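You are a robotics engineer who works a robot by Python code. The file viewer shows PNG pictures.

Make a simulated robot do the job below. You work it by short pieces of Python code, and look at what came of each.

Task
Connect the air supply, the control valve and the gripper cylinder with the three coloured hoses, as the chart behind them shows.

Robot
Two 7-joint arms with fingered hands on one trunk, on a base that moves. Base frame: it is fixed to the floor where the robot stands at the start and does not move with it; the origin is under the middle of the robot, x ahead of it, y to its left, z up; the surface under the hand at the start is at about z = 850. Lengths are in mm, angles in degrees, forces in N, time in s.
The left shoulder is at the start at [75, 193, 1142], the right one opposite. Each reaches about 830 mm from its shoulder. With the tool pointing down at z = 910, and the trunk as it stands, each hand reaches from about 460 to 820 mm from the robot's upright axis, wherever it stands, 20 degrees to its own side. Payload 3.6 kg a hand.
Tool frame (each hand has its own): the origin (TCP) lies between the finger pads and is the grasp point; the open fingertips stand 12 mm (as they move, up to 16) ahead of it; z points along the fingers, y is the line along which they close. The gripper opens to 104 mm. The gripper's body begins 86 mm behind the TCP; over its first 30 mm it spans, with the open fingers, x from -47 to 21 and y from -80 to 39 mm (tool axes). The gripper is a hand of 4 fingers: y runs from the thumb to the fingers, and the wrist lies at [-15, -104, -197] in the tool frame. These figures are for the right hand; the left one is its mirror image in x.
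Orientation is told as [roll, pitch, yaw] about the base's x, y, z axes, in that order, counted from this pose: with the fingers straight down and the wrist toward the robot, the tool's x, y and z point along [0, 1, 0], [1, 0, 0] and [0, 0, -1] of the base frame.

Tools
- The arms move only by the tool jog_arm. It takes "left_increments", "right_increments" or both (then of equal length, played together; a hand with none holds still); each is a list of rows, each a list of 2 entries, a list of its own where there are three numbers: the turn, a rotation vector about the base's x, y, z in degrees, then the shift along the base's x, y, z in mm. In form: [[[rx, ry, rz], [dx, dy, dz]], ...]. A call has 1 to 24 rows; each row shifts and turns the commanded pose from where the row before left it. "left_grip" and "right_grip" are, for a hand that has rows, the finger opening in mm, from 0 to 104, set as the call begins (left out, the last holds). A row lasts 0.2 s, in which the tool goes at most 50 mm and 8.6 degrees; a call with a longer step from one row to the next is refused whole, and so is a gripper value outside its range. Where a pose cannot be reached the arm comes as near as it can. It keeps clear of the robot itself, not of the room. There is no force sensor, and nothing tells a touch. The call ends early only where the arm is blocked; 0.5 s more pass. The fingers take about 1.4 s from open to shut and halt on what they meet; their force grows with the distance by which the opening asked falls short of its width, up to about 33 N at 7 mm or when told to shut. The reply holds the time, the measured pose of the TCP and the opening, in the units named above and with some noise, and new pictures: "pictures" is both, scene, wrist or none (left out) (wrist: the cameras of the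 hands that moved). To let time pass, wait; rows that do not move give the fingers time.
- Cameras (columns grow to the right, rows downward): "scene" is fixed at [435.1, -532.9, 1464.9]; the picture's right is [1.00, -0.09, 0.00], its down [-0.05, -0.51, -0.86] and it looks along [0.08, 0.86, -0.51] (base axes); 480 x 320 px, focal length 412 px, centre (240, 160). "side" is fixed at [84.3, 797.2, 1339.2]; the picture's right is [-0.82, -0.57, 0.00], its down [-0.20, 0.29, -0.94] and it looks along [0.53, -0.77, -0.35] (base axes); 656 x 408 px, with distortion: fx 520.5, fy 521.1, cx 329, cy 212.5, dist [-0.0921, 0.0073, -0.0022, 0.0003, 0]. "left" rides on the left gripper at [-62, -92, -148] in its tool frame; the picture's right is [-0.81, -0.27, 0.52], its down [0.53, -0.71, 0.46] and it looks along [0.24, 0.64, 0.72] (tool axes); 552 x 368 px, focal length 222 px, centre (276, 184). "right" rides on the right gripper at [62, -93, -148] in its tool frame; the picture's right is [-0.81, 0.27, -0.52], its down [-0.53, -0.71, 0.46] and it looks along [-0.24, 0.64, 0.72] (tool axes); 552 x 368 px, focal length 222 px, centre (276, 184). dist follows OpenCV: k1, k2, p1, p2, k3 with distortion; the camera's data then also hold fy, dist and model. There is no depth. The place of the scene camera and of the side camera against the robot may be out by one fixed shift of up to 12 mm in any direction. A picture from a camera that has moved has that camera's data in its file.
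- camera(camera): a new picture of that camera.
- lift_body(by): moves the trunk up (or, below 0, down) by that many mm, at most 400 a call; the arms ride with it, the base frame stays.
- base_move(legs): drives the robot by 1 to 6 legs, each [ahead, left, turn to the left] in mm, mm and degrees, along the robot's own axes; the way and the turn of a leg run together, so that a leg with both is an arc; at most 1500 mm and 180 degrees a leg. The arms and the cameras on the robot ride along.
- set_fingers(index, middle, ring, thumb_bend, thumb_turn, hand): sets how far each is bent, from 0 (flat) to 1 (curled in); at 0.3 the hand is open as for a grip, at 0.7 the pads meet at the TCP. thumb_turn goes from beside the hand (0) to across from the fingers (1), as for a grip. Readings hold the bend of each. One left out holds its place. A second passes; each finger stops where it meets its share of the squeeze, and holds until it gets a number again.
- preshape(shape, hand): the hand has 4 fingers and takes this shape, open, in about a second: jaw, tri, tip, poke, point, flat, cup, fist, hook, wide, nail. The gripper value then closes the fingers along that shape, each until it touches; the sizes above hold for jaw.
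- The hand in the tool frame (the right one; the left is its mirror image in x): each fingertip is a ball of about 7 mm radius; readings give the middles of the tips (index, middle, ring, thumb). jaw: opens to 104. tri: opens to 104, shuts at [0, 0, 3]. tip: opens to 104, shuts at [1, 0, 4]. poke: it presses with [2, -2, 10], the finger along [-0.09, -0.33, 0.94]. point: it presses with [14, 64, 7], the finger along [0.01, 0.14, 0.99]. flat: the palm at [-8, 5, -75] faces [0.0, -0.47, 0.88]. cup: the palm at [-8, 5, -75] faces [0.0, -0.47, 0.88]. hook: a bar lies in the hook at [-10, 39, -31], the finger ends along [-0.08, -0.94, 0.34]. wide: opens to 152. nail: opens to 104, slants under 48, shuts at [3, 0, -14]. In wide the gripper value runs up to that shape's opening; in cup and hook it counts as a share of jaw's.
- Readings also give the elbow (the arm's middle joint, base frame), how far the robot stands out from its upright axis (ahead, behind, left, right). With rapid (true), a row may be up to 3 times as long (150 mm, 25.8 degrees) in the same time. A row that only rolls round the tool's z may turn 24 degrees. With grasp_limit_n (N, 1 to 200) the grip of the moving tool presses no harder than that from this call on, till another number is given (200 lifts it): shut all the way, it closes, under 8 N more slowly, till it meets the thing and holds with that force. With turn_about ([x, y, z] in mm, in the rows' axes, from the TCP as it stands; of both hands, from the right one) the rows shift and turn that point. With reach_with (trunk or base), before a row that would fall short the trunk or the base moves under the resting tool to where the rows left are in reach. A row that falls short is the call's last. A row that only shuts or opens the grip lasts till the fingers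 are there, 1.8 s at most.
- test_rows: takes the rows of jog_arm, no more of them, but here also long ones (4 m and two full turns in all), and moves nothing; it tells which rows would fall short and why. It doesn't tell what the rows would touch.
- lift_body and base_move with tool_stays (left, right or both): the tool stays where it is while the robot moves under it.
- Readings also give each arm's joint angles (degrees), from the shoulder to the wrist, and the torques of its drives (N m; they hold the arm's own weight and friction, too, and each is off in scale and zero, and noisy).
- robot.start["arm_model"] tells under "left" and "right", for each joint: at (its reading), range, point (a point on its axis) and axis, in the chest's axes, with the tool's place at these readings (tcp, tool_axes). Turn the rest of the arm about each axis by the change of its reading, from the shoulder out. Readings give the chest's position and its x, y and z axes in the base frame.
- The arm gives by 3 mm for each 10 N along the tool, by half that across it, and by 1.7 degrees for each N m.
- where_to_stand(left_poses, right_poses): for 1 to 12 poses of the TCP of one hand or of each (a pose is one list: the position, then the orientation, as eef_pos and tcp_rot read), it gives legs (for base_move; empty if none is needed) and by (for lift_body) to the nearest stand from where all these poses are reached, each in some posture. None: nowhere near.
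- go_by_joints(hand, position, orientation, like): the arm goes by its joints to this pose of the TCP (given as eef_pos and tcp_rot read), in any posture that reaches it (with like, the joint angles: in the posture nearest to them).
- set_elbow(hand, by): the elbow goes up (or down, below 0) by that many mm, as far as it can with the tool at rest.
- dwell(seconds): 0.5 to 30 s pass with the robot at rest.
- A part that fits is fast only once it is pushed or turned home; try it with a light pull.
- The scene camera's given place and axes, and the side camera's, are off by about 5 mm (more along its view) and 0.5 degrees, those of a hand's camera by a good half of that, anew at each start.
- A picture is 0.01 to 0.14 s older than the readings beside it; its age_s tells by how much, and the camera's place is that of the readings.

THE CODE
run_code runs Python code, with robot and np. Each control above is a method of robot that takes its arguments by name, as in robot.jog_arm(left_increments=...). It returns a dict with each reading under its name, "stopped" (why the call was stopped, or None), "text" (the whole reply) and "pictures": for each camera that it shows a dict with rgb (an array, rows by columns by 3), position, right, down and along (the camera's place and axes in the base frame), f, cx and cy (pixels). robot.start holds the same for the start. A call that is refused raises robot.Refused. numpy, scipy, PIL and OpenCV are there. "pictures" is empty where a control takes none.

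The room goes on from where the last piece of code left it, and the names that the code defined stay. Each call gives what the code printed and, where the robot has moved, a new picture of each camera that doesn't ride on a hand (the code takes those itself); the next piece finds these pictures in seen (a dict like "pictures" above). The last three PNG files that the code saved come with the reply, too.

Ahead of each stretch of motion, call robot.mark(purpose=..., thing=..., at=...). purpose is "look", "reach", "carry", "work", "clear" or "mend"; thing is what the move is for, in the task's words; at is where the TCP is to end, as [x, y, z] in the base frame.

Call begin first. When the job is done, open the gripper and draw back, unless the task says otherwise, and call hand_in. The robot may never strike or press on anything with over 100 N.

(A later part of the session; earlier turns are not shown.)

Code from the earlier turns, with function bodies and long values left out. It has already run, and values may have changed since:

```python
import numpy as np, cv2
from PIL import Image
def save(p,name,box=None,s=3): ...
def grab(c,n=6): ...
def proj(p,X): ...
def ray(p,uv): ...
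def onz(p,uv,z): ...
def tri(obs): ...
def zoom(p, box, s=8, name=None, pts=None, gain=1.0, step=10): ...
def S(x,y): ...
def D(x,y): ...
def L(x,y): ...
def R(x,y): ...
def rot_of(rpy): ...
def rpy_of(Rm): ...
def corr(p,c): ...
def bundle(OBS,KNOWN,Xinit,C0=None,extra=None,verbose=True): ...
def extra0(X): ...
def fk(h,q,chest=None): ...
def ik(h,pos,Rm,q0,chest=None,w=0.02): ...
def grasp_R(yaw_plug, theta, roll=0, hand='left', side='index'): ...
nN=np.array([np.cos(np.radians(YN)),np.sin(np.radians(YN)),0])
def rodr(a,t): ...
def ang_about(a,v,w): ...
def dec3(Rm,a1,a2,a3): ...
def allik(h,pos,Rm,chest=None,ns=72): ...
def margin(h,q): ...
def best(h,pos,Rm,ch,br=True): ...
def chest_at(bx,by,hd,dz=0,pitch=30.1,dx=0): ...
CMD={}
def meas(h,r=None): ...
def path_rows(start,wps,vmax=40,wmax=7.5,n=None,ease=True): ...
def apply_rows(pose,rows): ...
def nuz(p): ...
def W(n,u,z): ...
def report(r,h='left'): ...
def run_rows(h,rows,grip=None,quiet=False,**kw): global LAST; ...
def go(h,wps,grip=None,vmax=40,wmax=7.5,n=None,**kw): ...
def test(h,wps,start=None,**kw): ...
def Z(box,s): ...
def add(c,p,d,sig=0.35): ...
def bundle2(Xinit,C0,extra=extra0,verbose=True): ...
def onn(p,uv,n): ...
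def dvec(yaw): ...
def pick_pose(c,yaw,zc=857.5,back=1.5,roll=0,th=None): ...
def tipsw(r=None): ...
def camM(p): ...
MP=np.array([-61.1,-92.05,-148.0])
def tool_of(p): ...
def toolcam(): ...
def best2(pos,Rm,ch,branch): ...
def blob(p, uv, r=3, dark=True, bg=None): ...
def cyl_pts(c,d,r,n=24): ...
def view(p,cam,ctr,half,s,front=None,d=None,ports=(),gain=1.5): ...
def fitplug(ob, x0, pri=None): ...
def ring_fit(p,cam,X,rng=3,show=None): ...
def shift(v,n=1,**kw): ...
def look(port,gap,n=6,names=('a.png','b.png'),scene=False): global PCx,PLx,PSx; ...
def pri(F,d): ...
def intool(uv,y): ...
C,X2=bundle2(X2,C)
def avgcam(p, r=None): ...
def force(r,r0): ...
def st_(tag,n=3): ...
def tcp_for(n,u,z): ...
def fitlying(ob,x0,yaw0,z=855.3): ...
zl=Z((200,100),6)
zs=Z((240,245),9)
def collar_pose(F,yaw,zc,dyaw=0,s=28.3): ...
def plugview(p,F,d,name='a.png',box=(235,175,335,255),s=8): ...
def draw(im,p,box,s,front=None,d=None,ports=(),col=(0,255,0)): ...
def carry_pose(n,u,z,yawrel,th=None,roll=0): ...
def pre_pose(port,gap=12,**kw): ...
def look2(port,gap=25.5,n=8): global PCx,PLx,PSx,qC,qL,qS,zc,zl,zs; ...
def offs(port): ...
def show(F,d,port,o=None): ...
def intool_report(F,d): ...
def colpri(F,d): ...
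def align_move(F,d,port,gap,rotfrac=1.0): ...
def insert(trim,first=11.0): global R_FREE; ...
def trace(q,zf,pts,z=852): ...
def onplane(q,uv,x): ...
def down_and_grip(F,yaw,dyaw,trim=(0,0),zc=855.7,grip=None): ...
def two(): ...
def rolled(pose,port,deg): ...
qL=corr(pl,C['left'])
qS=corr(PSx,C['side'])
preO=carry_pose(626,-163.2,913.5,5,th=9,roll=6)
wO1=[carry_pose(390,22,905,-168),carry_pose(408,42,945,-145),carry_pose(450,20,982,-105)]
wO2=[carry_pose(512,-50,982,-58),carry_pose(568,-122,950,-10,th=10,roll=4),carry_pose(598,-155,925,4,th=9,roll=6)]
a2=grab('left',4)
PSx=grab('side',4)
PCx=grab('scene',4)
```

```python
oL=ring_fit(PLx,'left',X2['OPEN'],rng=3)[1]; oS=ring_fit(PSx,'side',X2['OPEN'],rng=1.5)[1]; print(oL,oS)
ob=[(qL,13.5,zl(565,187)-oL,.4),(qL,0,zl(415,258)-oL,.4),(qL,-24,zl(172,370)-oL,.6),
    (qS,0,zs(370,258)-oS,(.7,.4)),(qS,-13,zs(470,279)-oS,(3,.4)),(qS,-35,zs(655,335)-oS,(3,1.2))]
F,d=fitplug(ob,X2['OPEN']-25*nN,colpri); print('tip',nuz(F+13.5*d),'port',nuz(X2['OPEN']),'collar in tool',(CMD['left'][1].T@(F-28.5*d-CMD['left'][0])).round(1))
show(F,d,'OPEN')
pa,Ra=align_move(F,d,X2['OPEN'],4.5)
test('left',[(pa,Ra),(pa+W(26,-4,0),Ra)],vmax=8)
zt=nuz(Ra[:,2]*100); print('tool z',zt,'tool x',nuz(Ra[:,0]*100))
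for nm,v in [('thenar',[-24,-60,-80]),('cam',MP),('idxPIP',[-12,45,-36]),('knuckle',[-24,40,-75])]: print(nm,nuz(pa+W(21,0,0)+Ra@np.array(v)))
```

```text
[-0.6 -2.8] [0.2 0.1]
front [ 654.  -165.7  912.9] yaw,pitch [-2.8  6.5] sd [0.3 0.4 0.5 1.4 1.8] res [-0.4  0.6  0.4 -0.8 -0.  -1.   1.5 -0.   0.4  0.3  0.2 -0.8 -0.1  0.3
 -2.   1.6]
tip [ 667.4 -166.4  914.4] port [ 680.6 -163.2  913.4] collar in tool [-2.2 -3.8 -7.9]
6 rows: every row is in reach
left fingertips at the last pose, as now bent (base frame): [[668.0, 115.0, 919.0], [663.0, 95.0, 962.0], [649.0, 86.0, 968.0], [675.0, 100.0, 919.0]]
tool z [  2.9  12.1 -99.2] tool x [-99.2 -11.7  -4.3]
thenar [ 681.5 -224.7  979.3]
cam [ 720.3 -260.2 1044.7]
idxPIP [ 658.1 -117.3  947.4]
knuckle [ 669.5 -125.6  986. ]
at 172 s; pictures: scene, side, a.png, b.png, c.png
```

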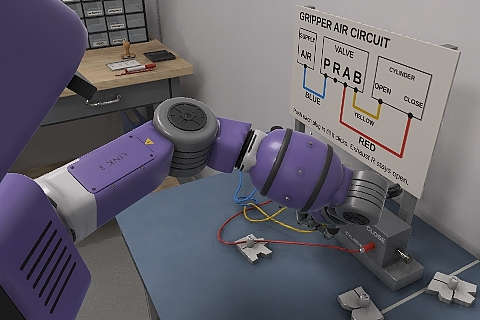

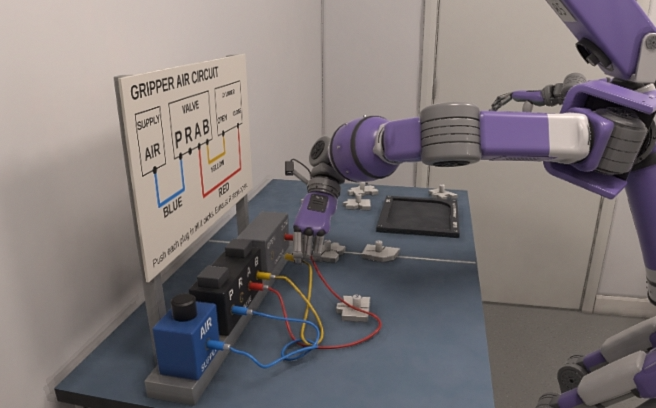

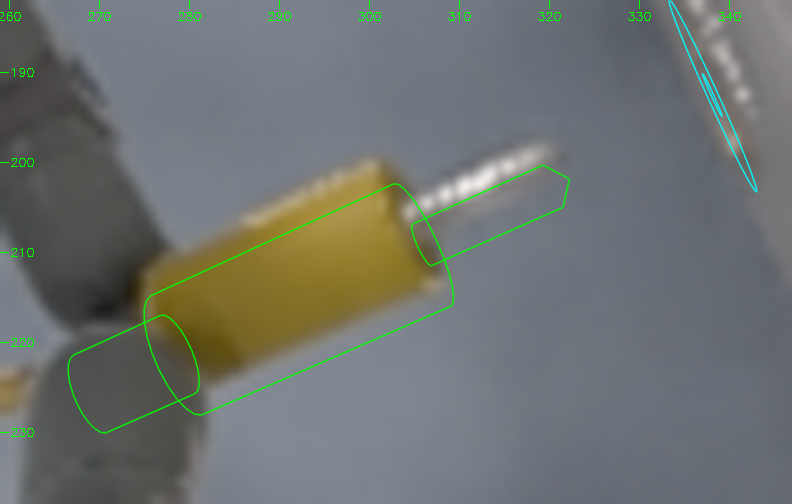

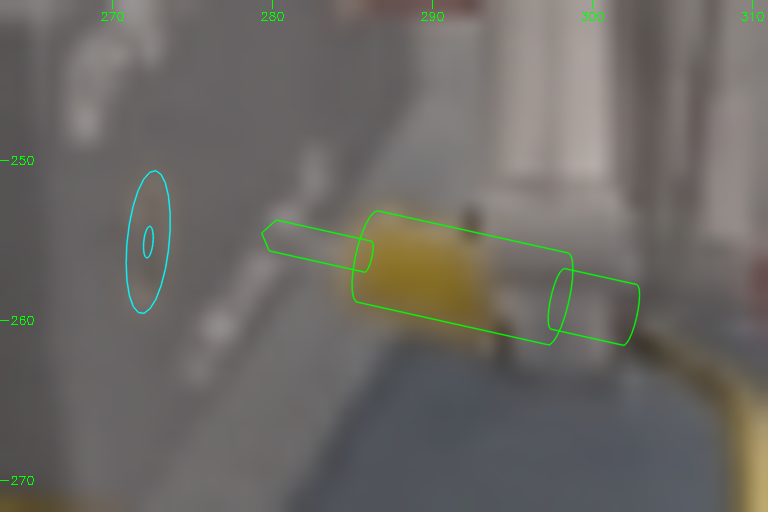

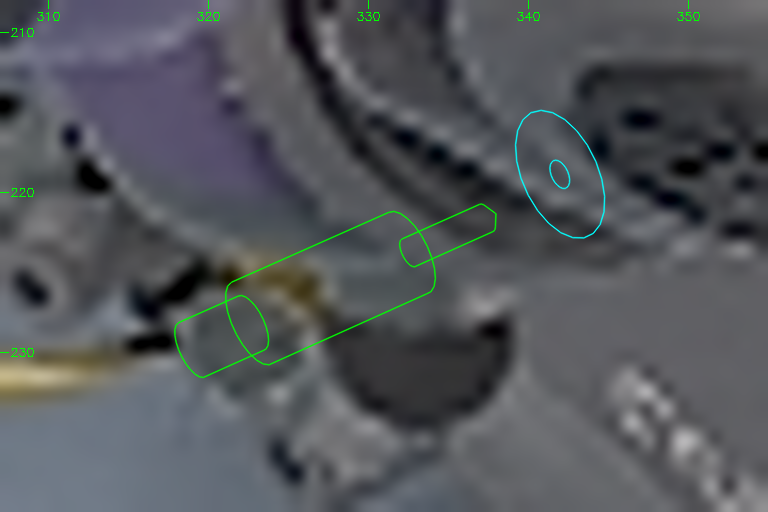

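```python
ims=[]
for nm in ['A','B','OPEN','CLOSE']:
    X=X2[nm]; u,v=proj(qL,X-12*nN)[0]; print(nm,u,v)
    x0=int(np.clip(u-30,0,552-60)); y0=int(np.clip(v-30,0,368-60)); box=(x0,y0,x0+60,y0+60)
    im=zoom(PLx,box,7,gain=1.6); ims.append(np.vstack([im,draw(im.copy(),qL,np.array(box),7,X if nm!='OPEN' else None,nN,[X])]))
Image.fromarray(np.hstack(ims)).save('a.png')
im=PLx['rgb'].astype(np.float32); y=(im[...,0]*0.6+im[...,1]*0.4-im[...,2]); w=y[172:212,318:358]; w=np.clip((w-np.median(w))*255/(w.max()-np.median(w)),0,255).astype(np.uint8)
w=cv2.cvtColor(cv2.resize(w,None,fx=14,fy=14,interpolation=cv2.INTER_CUBIC),cv2.COLOR_GRAY2RGB)
Image.fromarray(np.hstack([w,draw(w.copy(),qL,np.array([318,172]),14,None,None,[X2['OPEN']])])).save('b.png')
c_,o_,w2=ring_fit(a2,'left',X2['OPEN'],show=True); print(o_); Image.fromarray(w2).save('c.png')
```

```text
A 288.94002803663176 119.16041874461853
B 296.9376504254387 137.85362979442775
OPEN 322.8829193684374 198.80065546724452
CLOSE 384.18932759861895 342.24671217395326
[-1.2 -1. ]
at 172 s; pictures: a.png, b.png, c.png
```

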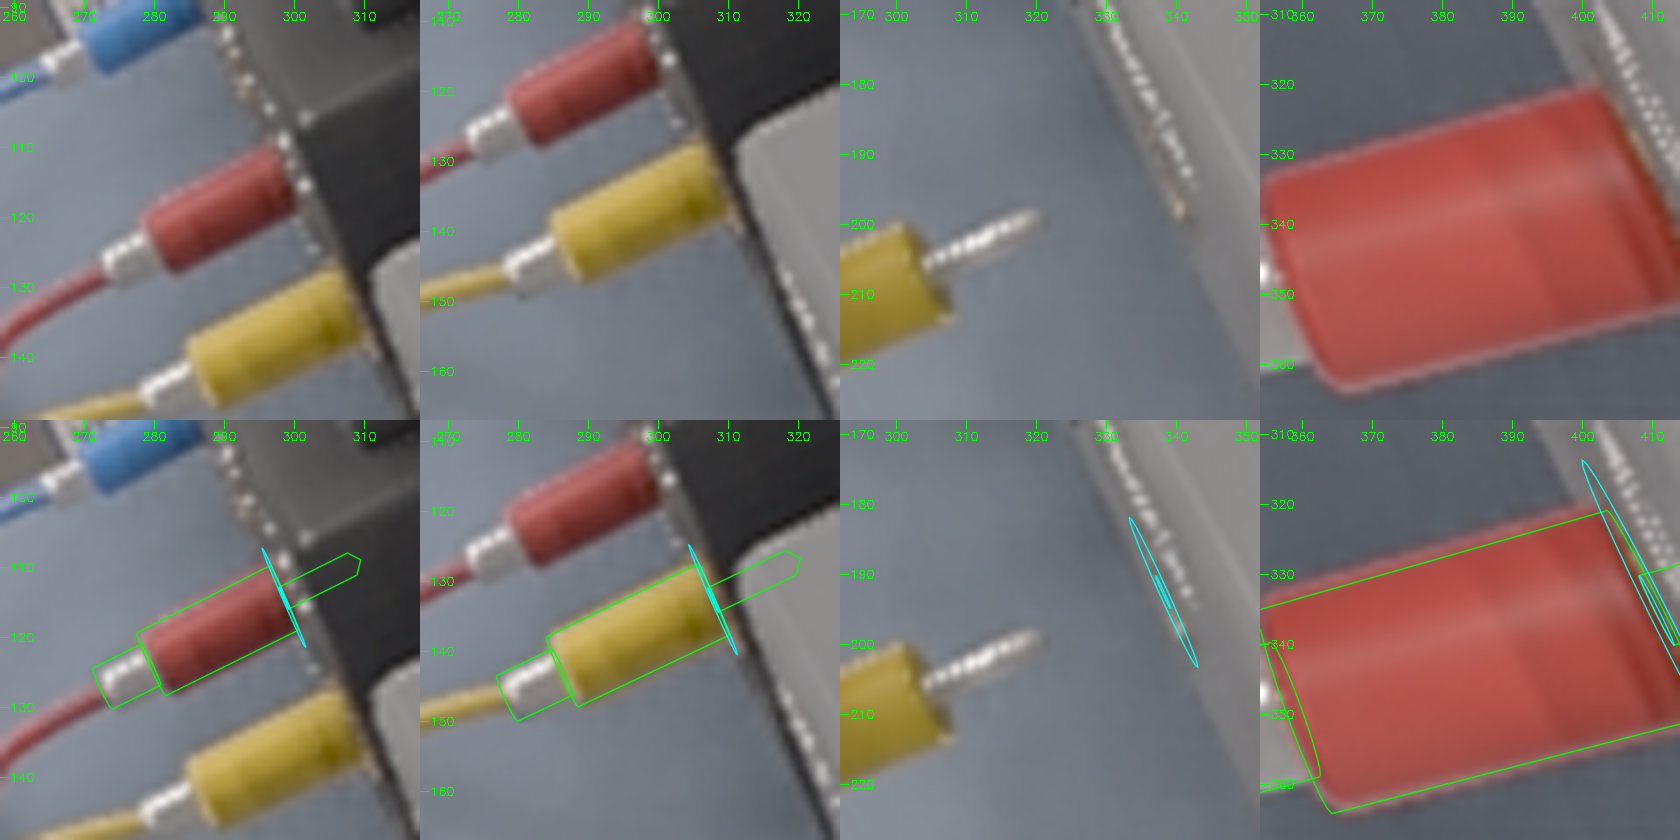

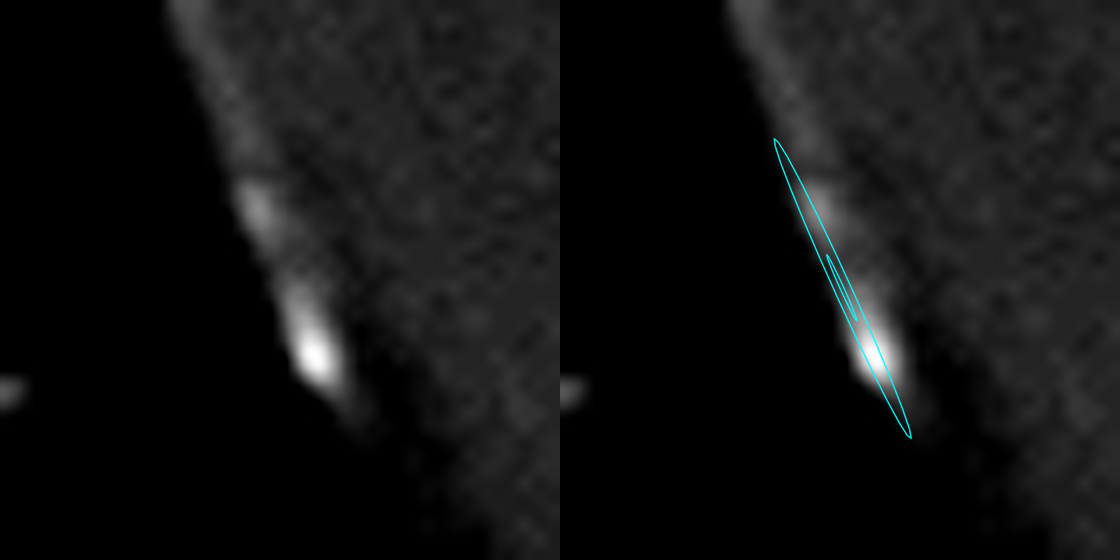

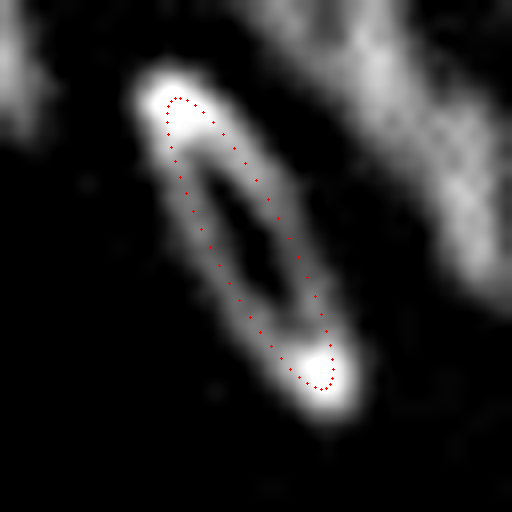

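```python
oL=np.array([0.1,-0.3])
ob=[(qL,13.5,zl(565,187)-oL,.4),(qL,0,zl(415,258)-oL,.4),(qL,-24,zl(172,370)-oL,.6),
    (qS,0,zs(370,258)-oS,(.7,.4)),(qS,-13,zs(470,279)-oS,(3,.4)),(qS,-35,zs(655,335)-oS,(3,1.2))]
F,d=fitplug(ob,X2['OPEN']-25*nN,colpri); print('tip',nuz(F+13.5*d),'port',nuz(X2['OPEN']),'collar in tool',(CMD['left'][1].T@(F-28.5*d-CMD['left'][0])).round(1))
robot.mark(purpose='work',thing='yellow hose plug into port OPEN',at=W(653,-160,902).tolist())
pa,Ra=align_move(F,d,X2['OPEN'],4.5,rotfrac=0.9)
test('left',[(pa,Ra),(pa+W(26,-4,0),Ra)],vmax=8)
r=go('left',[(pa+W(0,0,0.3),Ra)],n=3); R_FREE=r
look2('OPEN',18)
```

```text
front [ 654.2 -164.   913.6] yaw,pitch [-1.9  5.9] sd [0.3 0.4 0.5 1.5 1.8] res [-0.5  0.5  0.5 -0.6  0.1 -0.3  0.9 -0.   0.3  0.   0.1 -1.  -0.1  0.3
 -0.6  1. ]
tip [ 667.6 -164.4  915. ] port [ 680.6 -163.2  913.4] collar in tool [-2.6 -2.4 -8.8]
6 rows: every row is in reach
left fingertips at the last pose, as now bent (base frame): [[669.0, 114.0, 917.0], [662.0, 94.0, 960.0], [648.0, 84.0, 966.0], [675.0, 99.0, 917.0]]
t 173.0 stop None nuz [ 629.3 -159.9  902.8] err(nuz) [-2.5 -0.  -1.9] roterr [-0.  -0.  -0.4] gap 0.0
  q [-46.9, 126.7, 54.3, 64.7, 74.4, -98.9, 135.0] elbow [ 374.7 -151.2 1172.6] tips [[-3.2, 6.4, -13.3], [8.7, -2.6, -58.1], [25.3, -3.7, -64.7], [-1.8, -9.7, -15.7]] bend [0.75, 1.0, 1.0, 0.5, 1.0]
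pose cam [ 633.4 -161.4  903.1] reply [ 629.3 -159.9  902.8] cmd [ 631.7 -159.9  904.7]
at 173 s; pictures: scene, side, a.png, b.png, c.png
```

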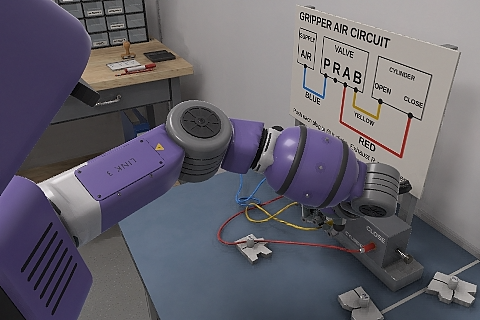

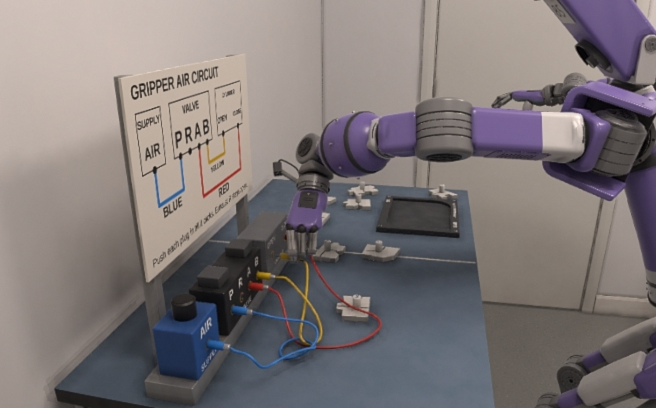

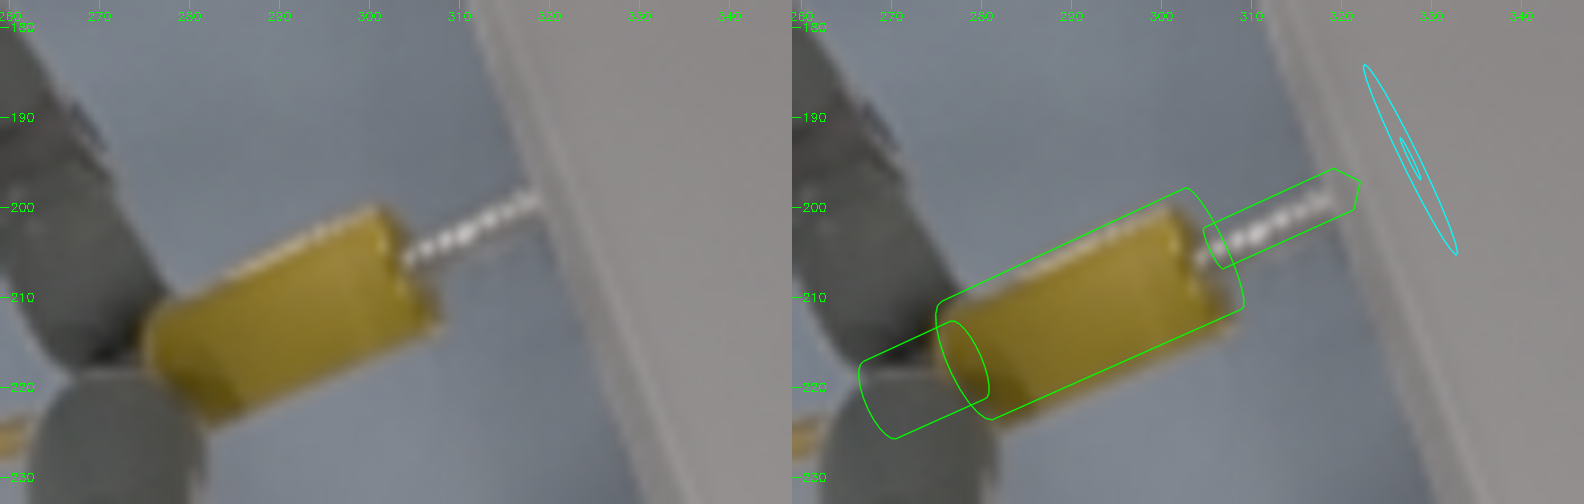

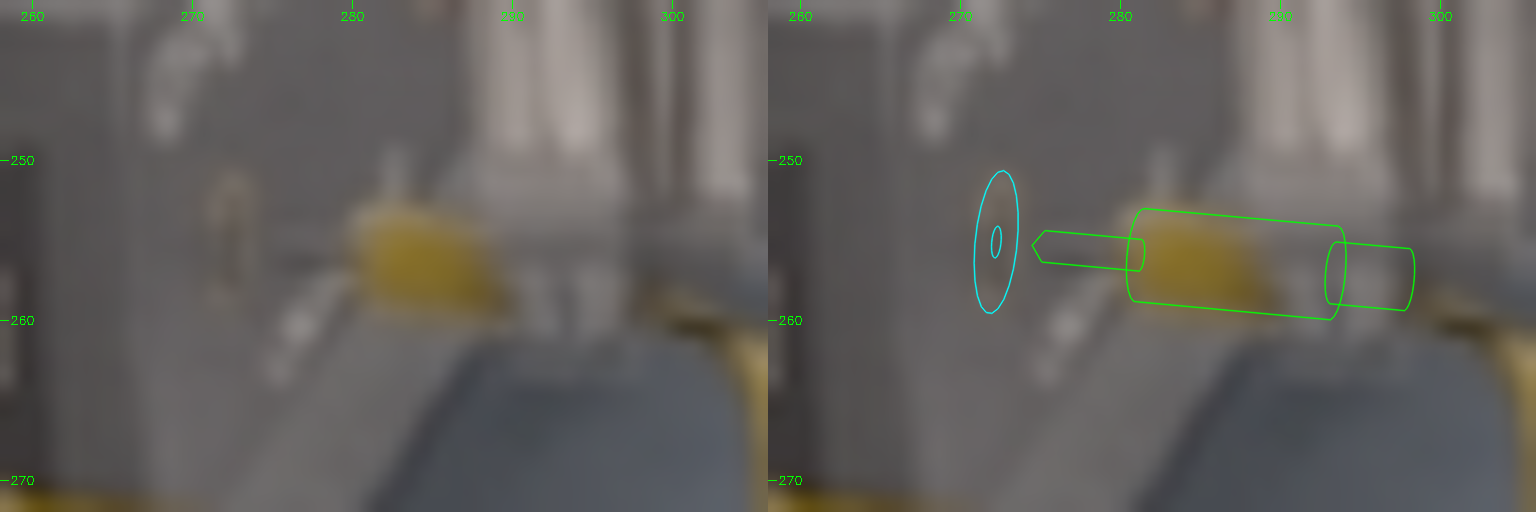

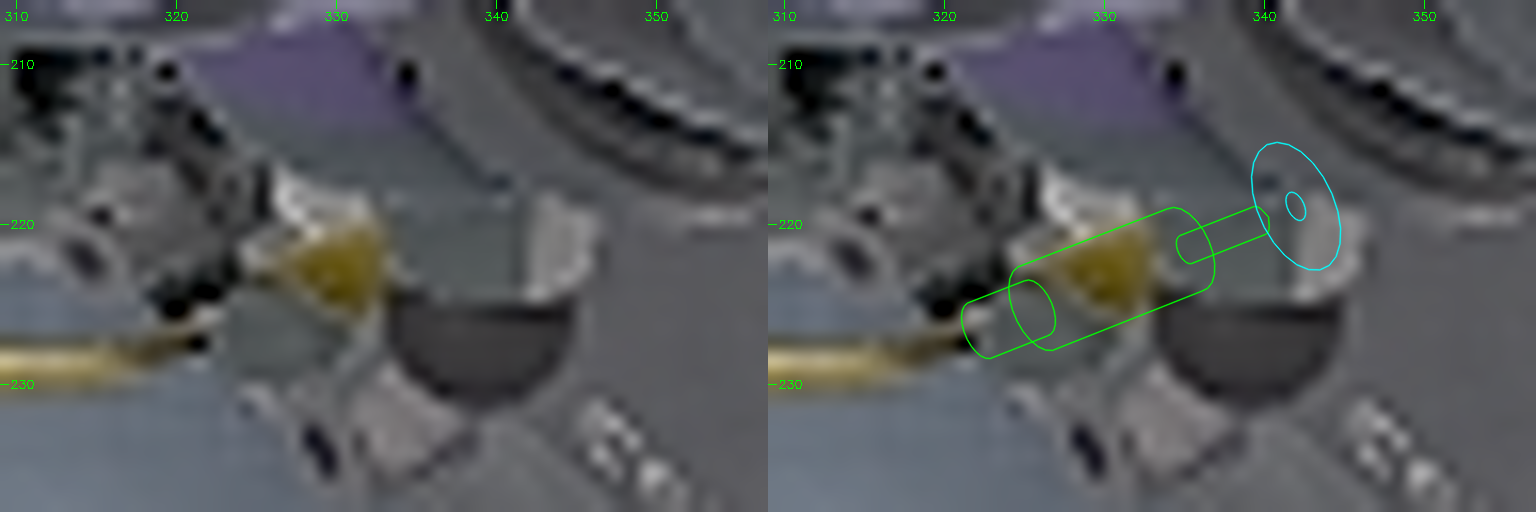

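```python
from scipy.ndimage import map_coordinates
def seated_off(p,nm,col):
    q=corr(p,C['left']); X=X2[nm]; im=p['rgb'].astype(np.float32)
    ch={'y':(im[...,0]+im[...,1])/2-im[...,2],'r':im[...,0]-(im[...,1]+im[...,2])/2}[col]
    # lateral offset: centre of the colour profile across the body at a few stations
    out=[]
    for s_ in (-20,-17,-14):
        a=proj(q,X+s_*nN)[0]; b=proj(q,X+(s_+1)*nN)[0]; t=(b-a)/np.linalg.norm(b-a); k=np.linalg.norm(b-a); nn=np.array([-t[1],t[0]])
        g=np.linspace(-9*k,9*k,91); v=map_coordinates(ch,[a[1]+g*nn[1]-.5,a[0]+g*nn[0]-.5],order=1); v=v-min(v[0],v[-1]); m=v>0.45*v.max()
        out.append((g[m].min()+g[m].max())/2/k)
    return np.round(out,2)
for nm,c_ in [('A','r'),('B','y'),('CLOSE','r')]: print(nm,seated_off(PLx,nm,c_),'mm, + is lower in the picture')
X2['_']=X2['OPEN']-18*nN; print('held',seated_off(PLx,'_','y'))
ims=[]
for nm in ['A','B','CLOSE']:
    X=X2[nm]; u,v=proj(qL,X-12*nN)[0]
    x0=int(np.clip(u-30,0,552-60)); y0=int(np.clip(v-30,0,368-60)); box=(x0,y0,x0+60,y0+60)
    im=zoom(PLx,box,8,gain=1.6); ims.append(draw(im.copy(),qL,np.array(box),8,X,nN,[X]))
Image.fromarray(np.hstack(ims)).save('a.png')
X2.pop('_')
```

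```text
A [1.  0.8 0.7] mm, + is lower in the picture
B [0.7 0.7 0.7] mm, + is lower in the picture
CLOSE [1.  1.3 1.3] mm, + is lower in the picture
held [1.2 1.2 1. ]
at 173 s; pictures: a.png
```

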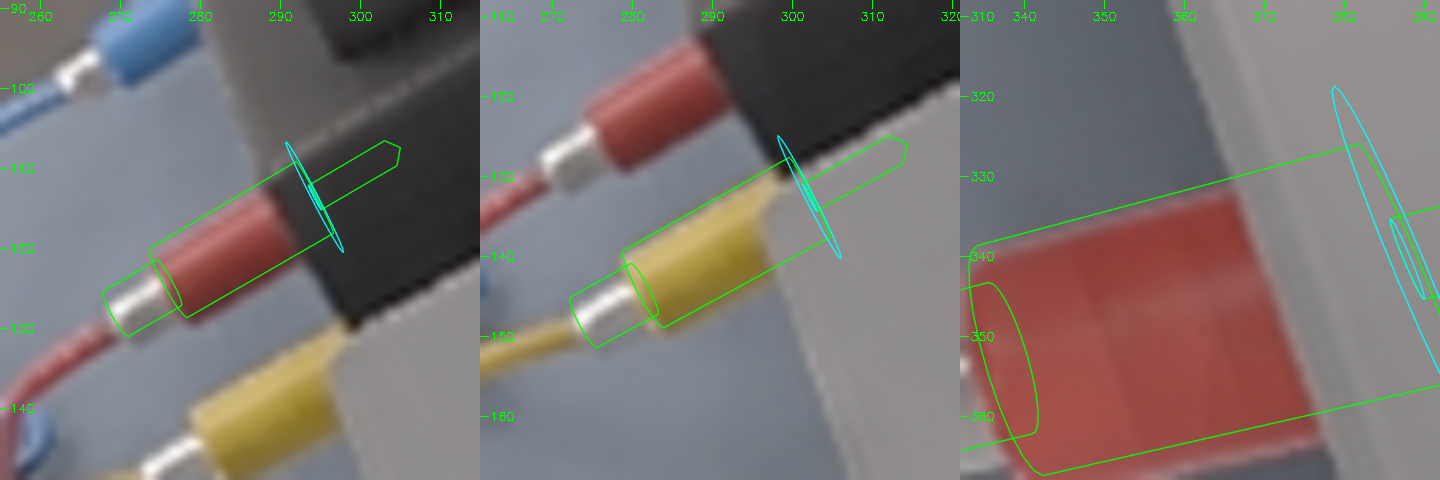

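```python
f,ims=insert((-0.2,0.4))
look2('OPEN',7.5)
```

```text
in F [ 4.6  0.6 -1.4] reply [ 640.7 -158.9  903.8] cam [ 641.  -159.   903.4] cmd [ 642.7 -160.1  905.1] [-3.2, 6.4, -13.3] [-0.8, -10.2, -14.5] 0.0
pose cam [ 641.  -159.   903.4] reply [ 640.7 -158.9  903.8] cmd [ 642.7 -160.1  905.1]
at 174 s; pictures: scene, side, a.png, b.png, c.png
```

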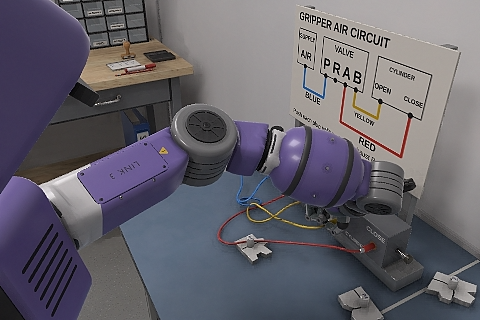

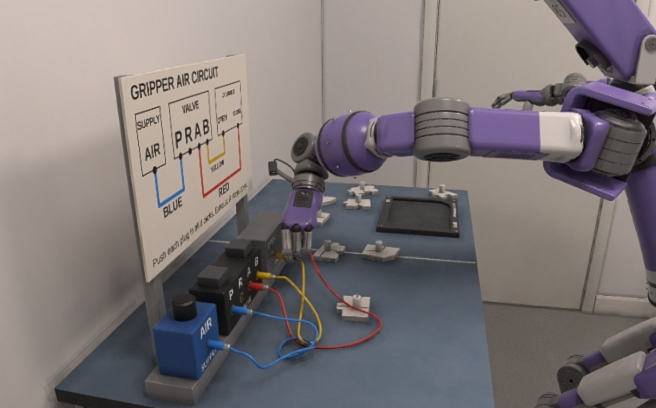

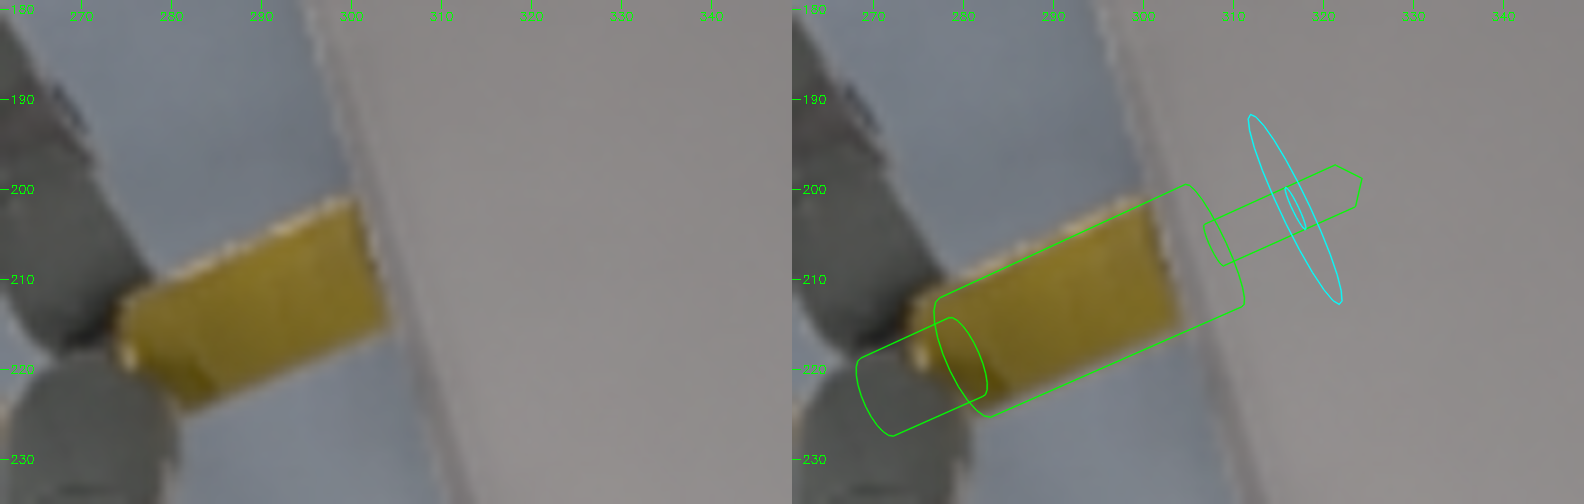

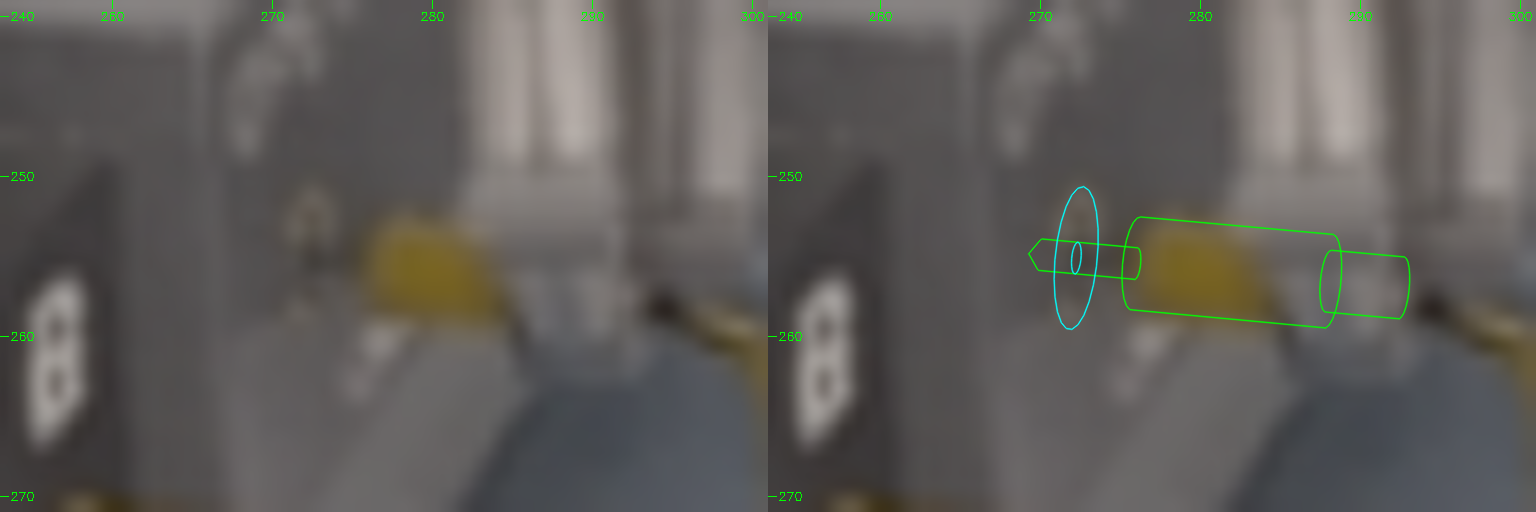

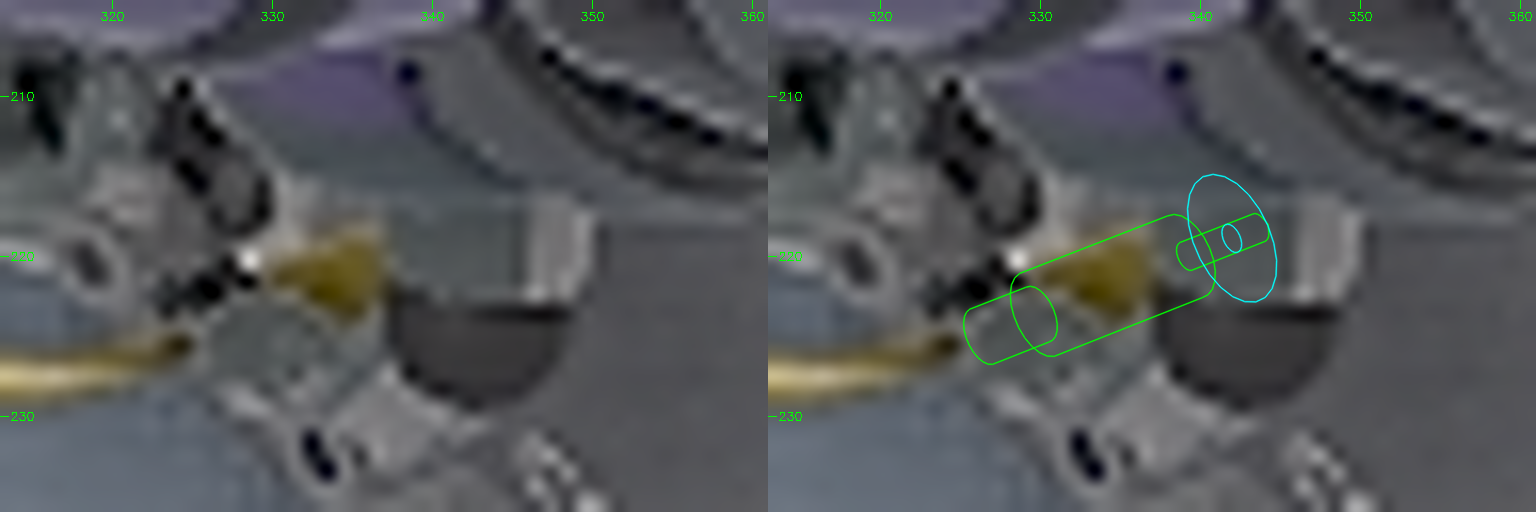

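```python
r=shift([[4,-0.9,0.1],[4,-1.2,0.1],[3.3,-0.9,0],[1.7,-0.5,0]],quiet=True); p=st_('home')
look2('OPEN',0)
```

```text
home F [16.4 -1.4 -1.8] reply [ 649.8 -159.5  905.4] cam [ 651.8 -160.   904.6] cmd [ 655.7 -163.6  905.3] [-6.0, 6.8, -12.6] [-0.6, -9.3, -14.8] 0.0
pose cam [ 651.8 -160.   904.6] reply [ 649.8 -159.5  905.4] cmd [ 655.7 -163.6  905.3]
at 175 s; pictures: scene, side, a.png, b.png, c.png
```

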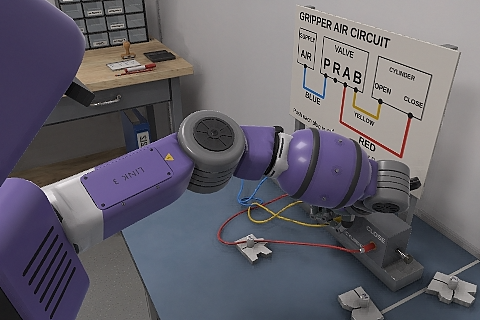

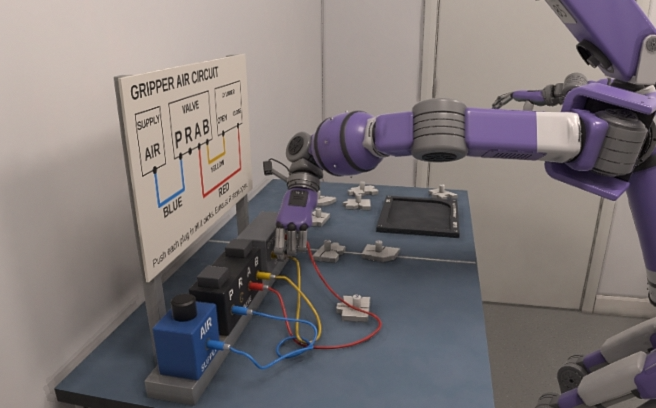

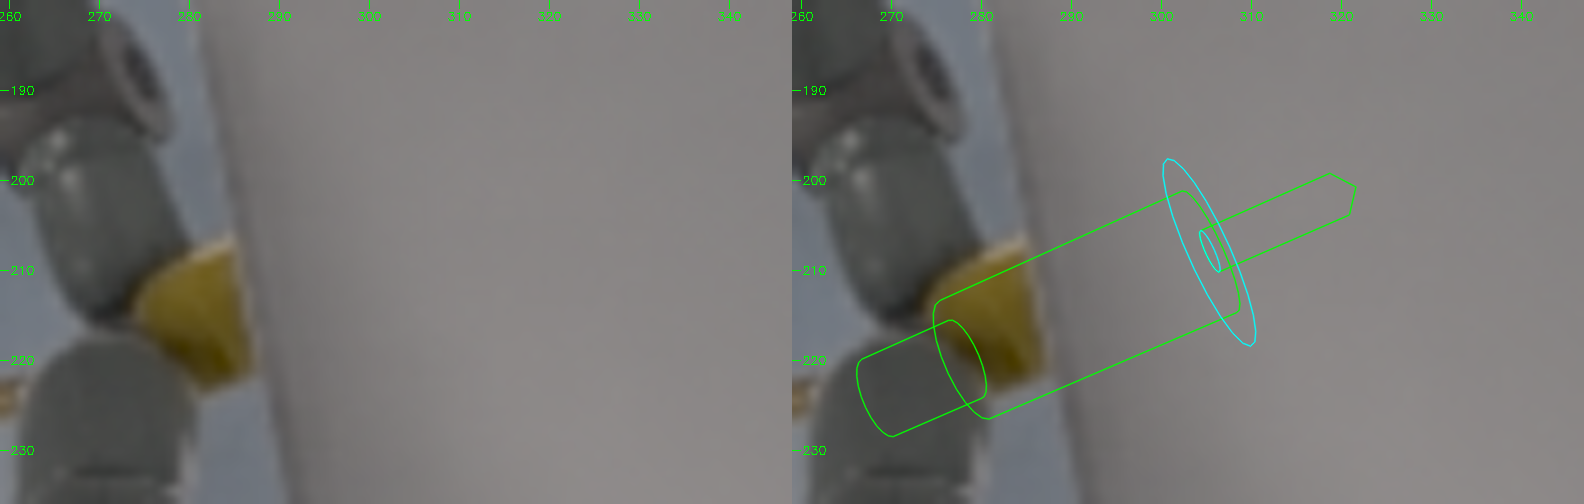

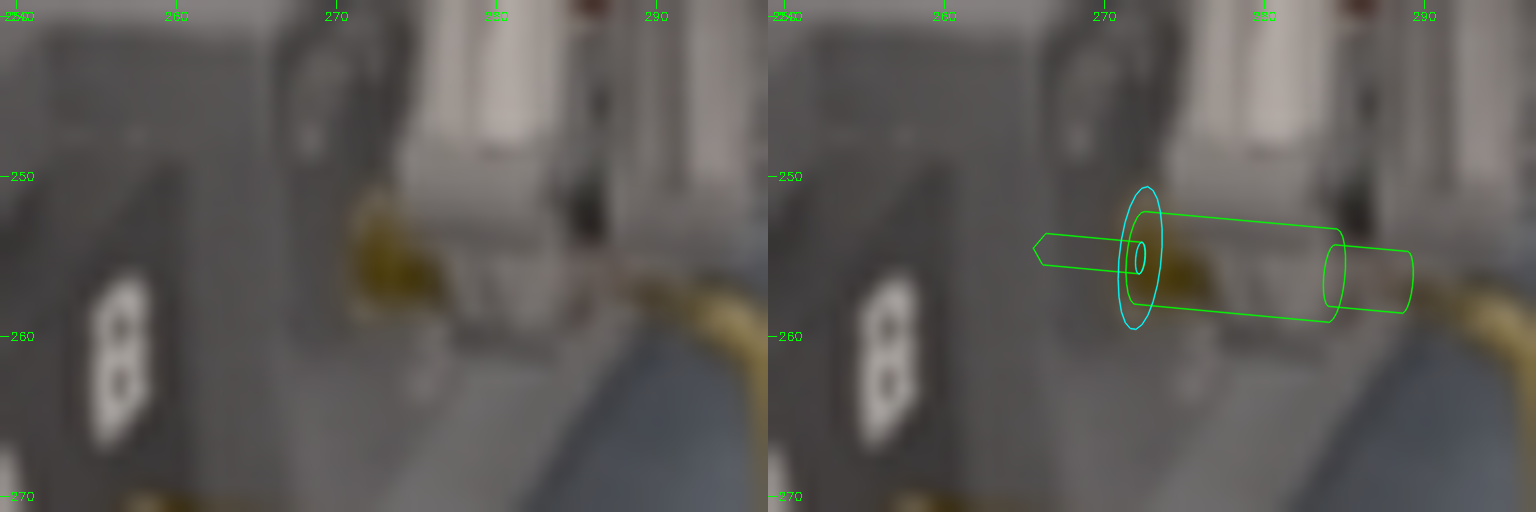

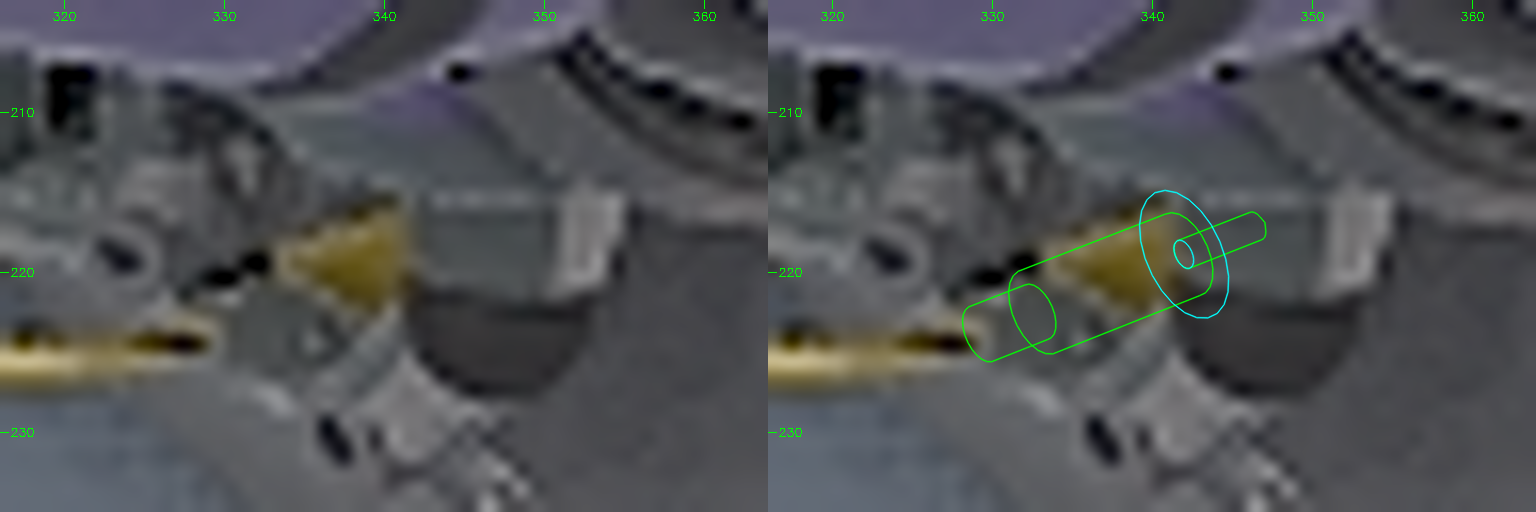

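```python
robot.mark(purpose='work',thing='yellow hose plug in port OPEN: light pull check',at=W(645,-160,905).tolist())
r=shift([[-4,1.6,-0.1],[-4,1.2,-0.2],[-2.6,0.6,-0.2]],quiet=True); p=st_('pull')
look2('OPEN',0)
```

```text
pull F [-4.3  1.5 -2.1] reply [ 646.4 -160.3  903.7] cam [ 647.5 -160.5  904.4] cmd [ 645.1 -160.2  904.8] [-7.1, 5.6, -12.0] [-2.6, -9.5, -14.1] 0.0
pose cam [ 647.5 -160.5  904.4] reply [ 646.4 -160.3  903.7] cmd [ 645.1 -160.2  904.8]
at 176 s; pictures: scene, side, a.png, b.png, c.png
```

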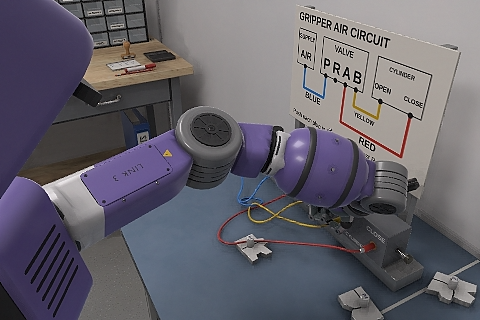

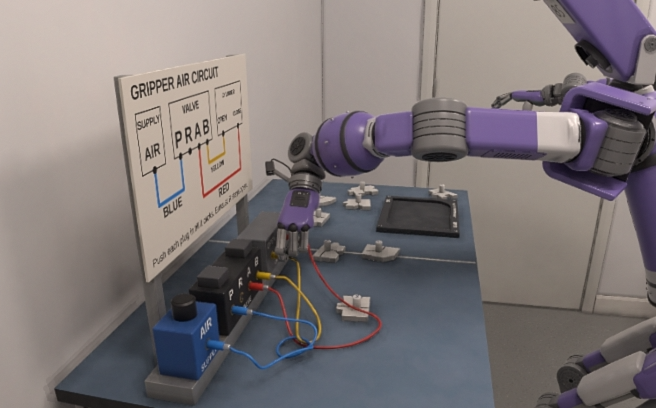

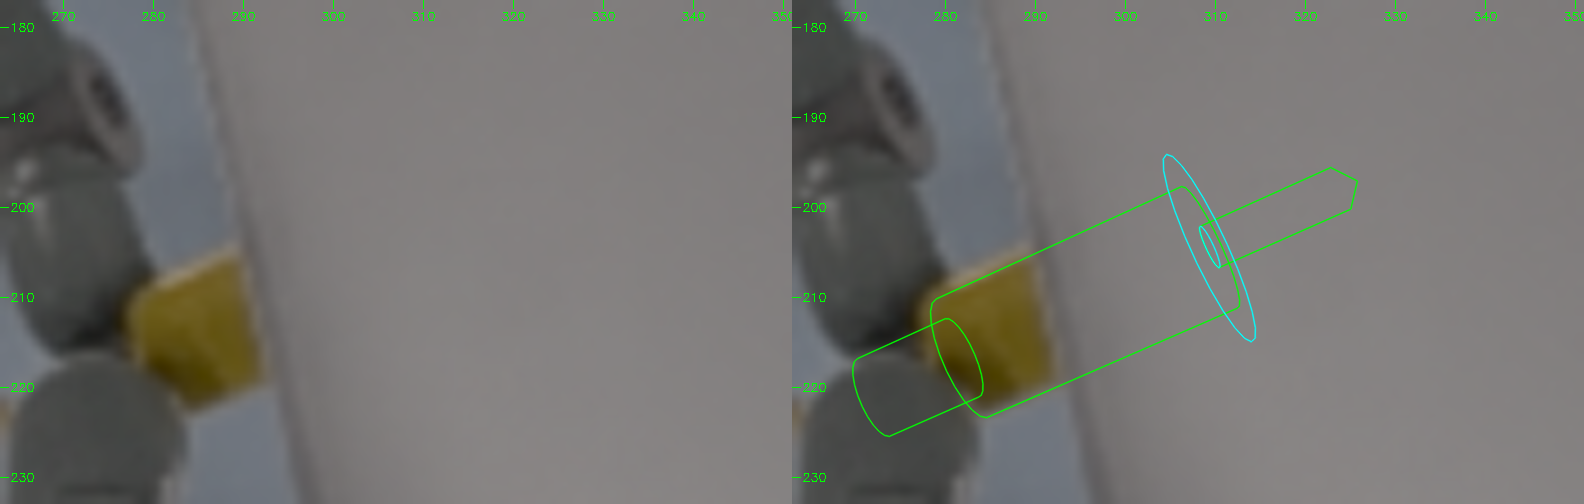

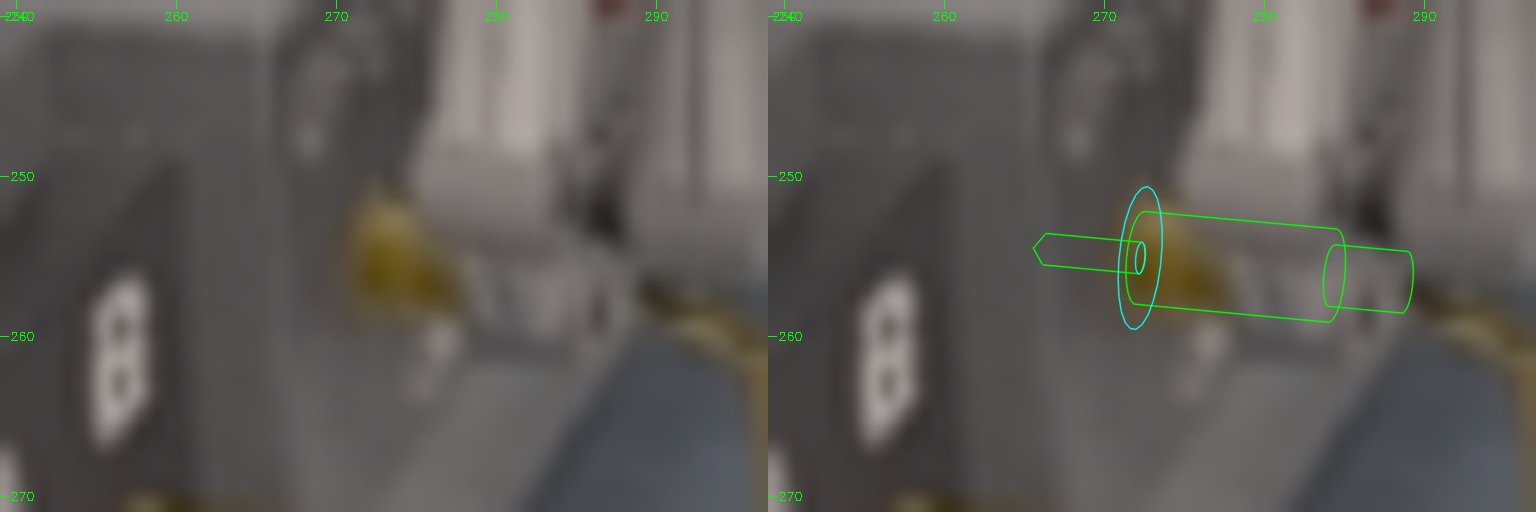

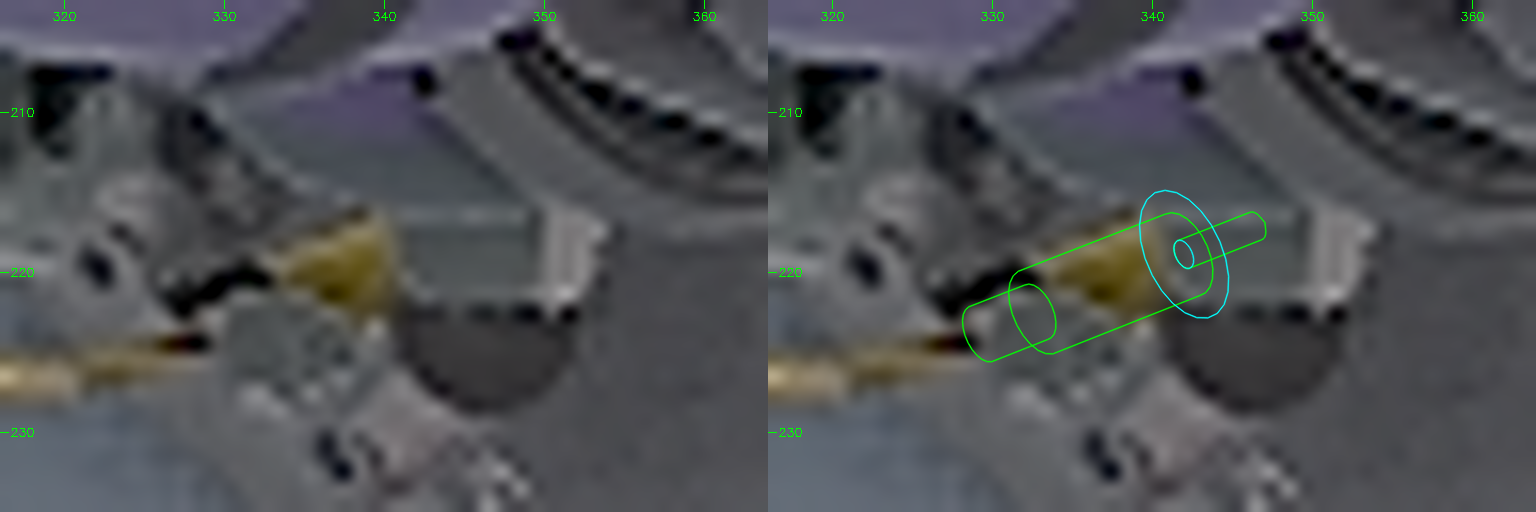

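```python
r=shift([[-1.5,0,0]],quiet=True); p=st_('pull2')
look2('OPEN',0)
ims=[]
for nm in ['A','B','OPEN','CLOSE']:
    X=X2[nm]; u,v=proj(qL,X-22*nN)[0]
    x0=int(np.clip(u-25,0,552-50)); y0=int(np.clip(v-25,0,368-50)); box=(x0,y0,x0+50,y0+50)
    im=zoom(PLx,box,8,gain=1.6); ims.append(draw(im.copy(),qL,np.array(box),8,X,nN,[X]))
Image.fromarray(np.hstack(ims)).save('a.png')
```

```text
pull2 F [-7.6  1.3 -1. ] reply [ 646.  -160.2  904.1] cam [ 647.1 -160.4  904.8] cmd [ 643.6 -160.2  904.8] [-6.9, 6.0, -13.0] [-4.0, -10.5, -14.7] 0.0
pose cam [ 647.1 -160.4  904.8] reply [ 646.  -160.2  904.1] cmd [ 643.6 -160.2  904.8]
at 177 s; pictures: scene, side, b.png, c.png, a.png
```

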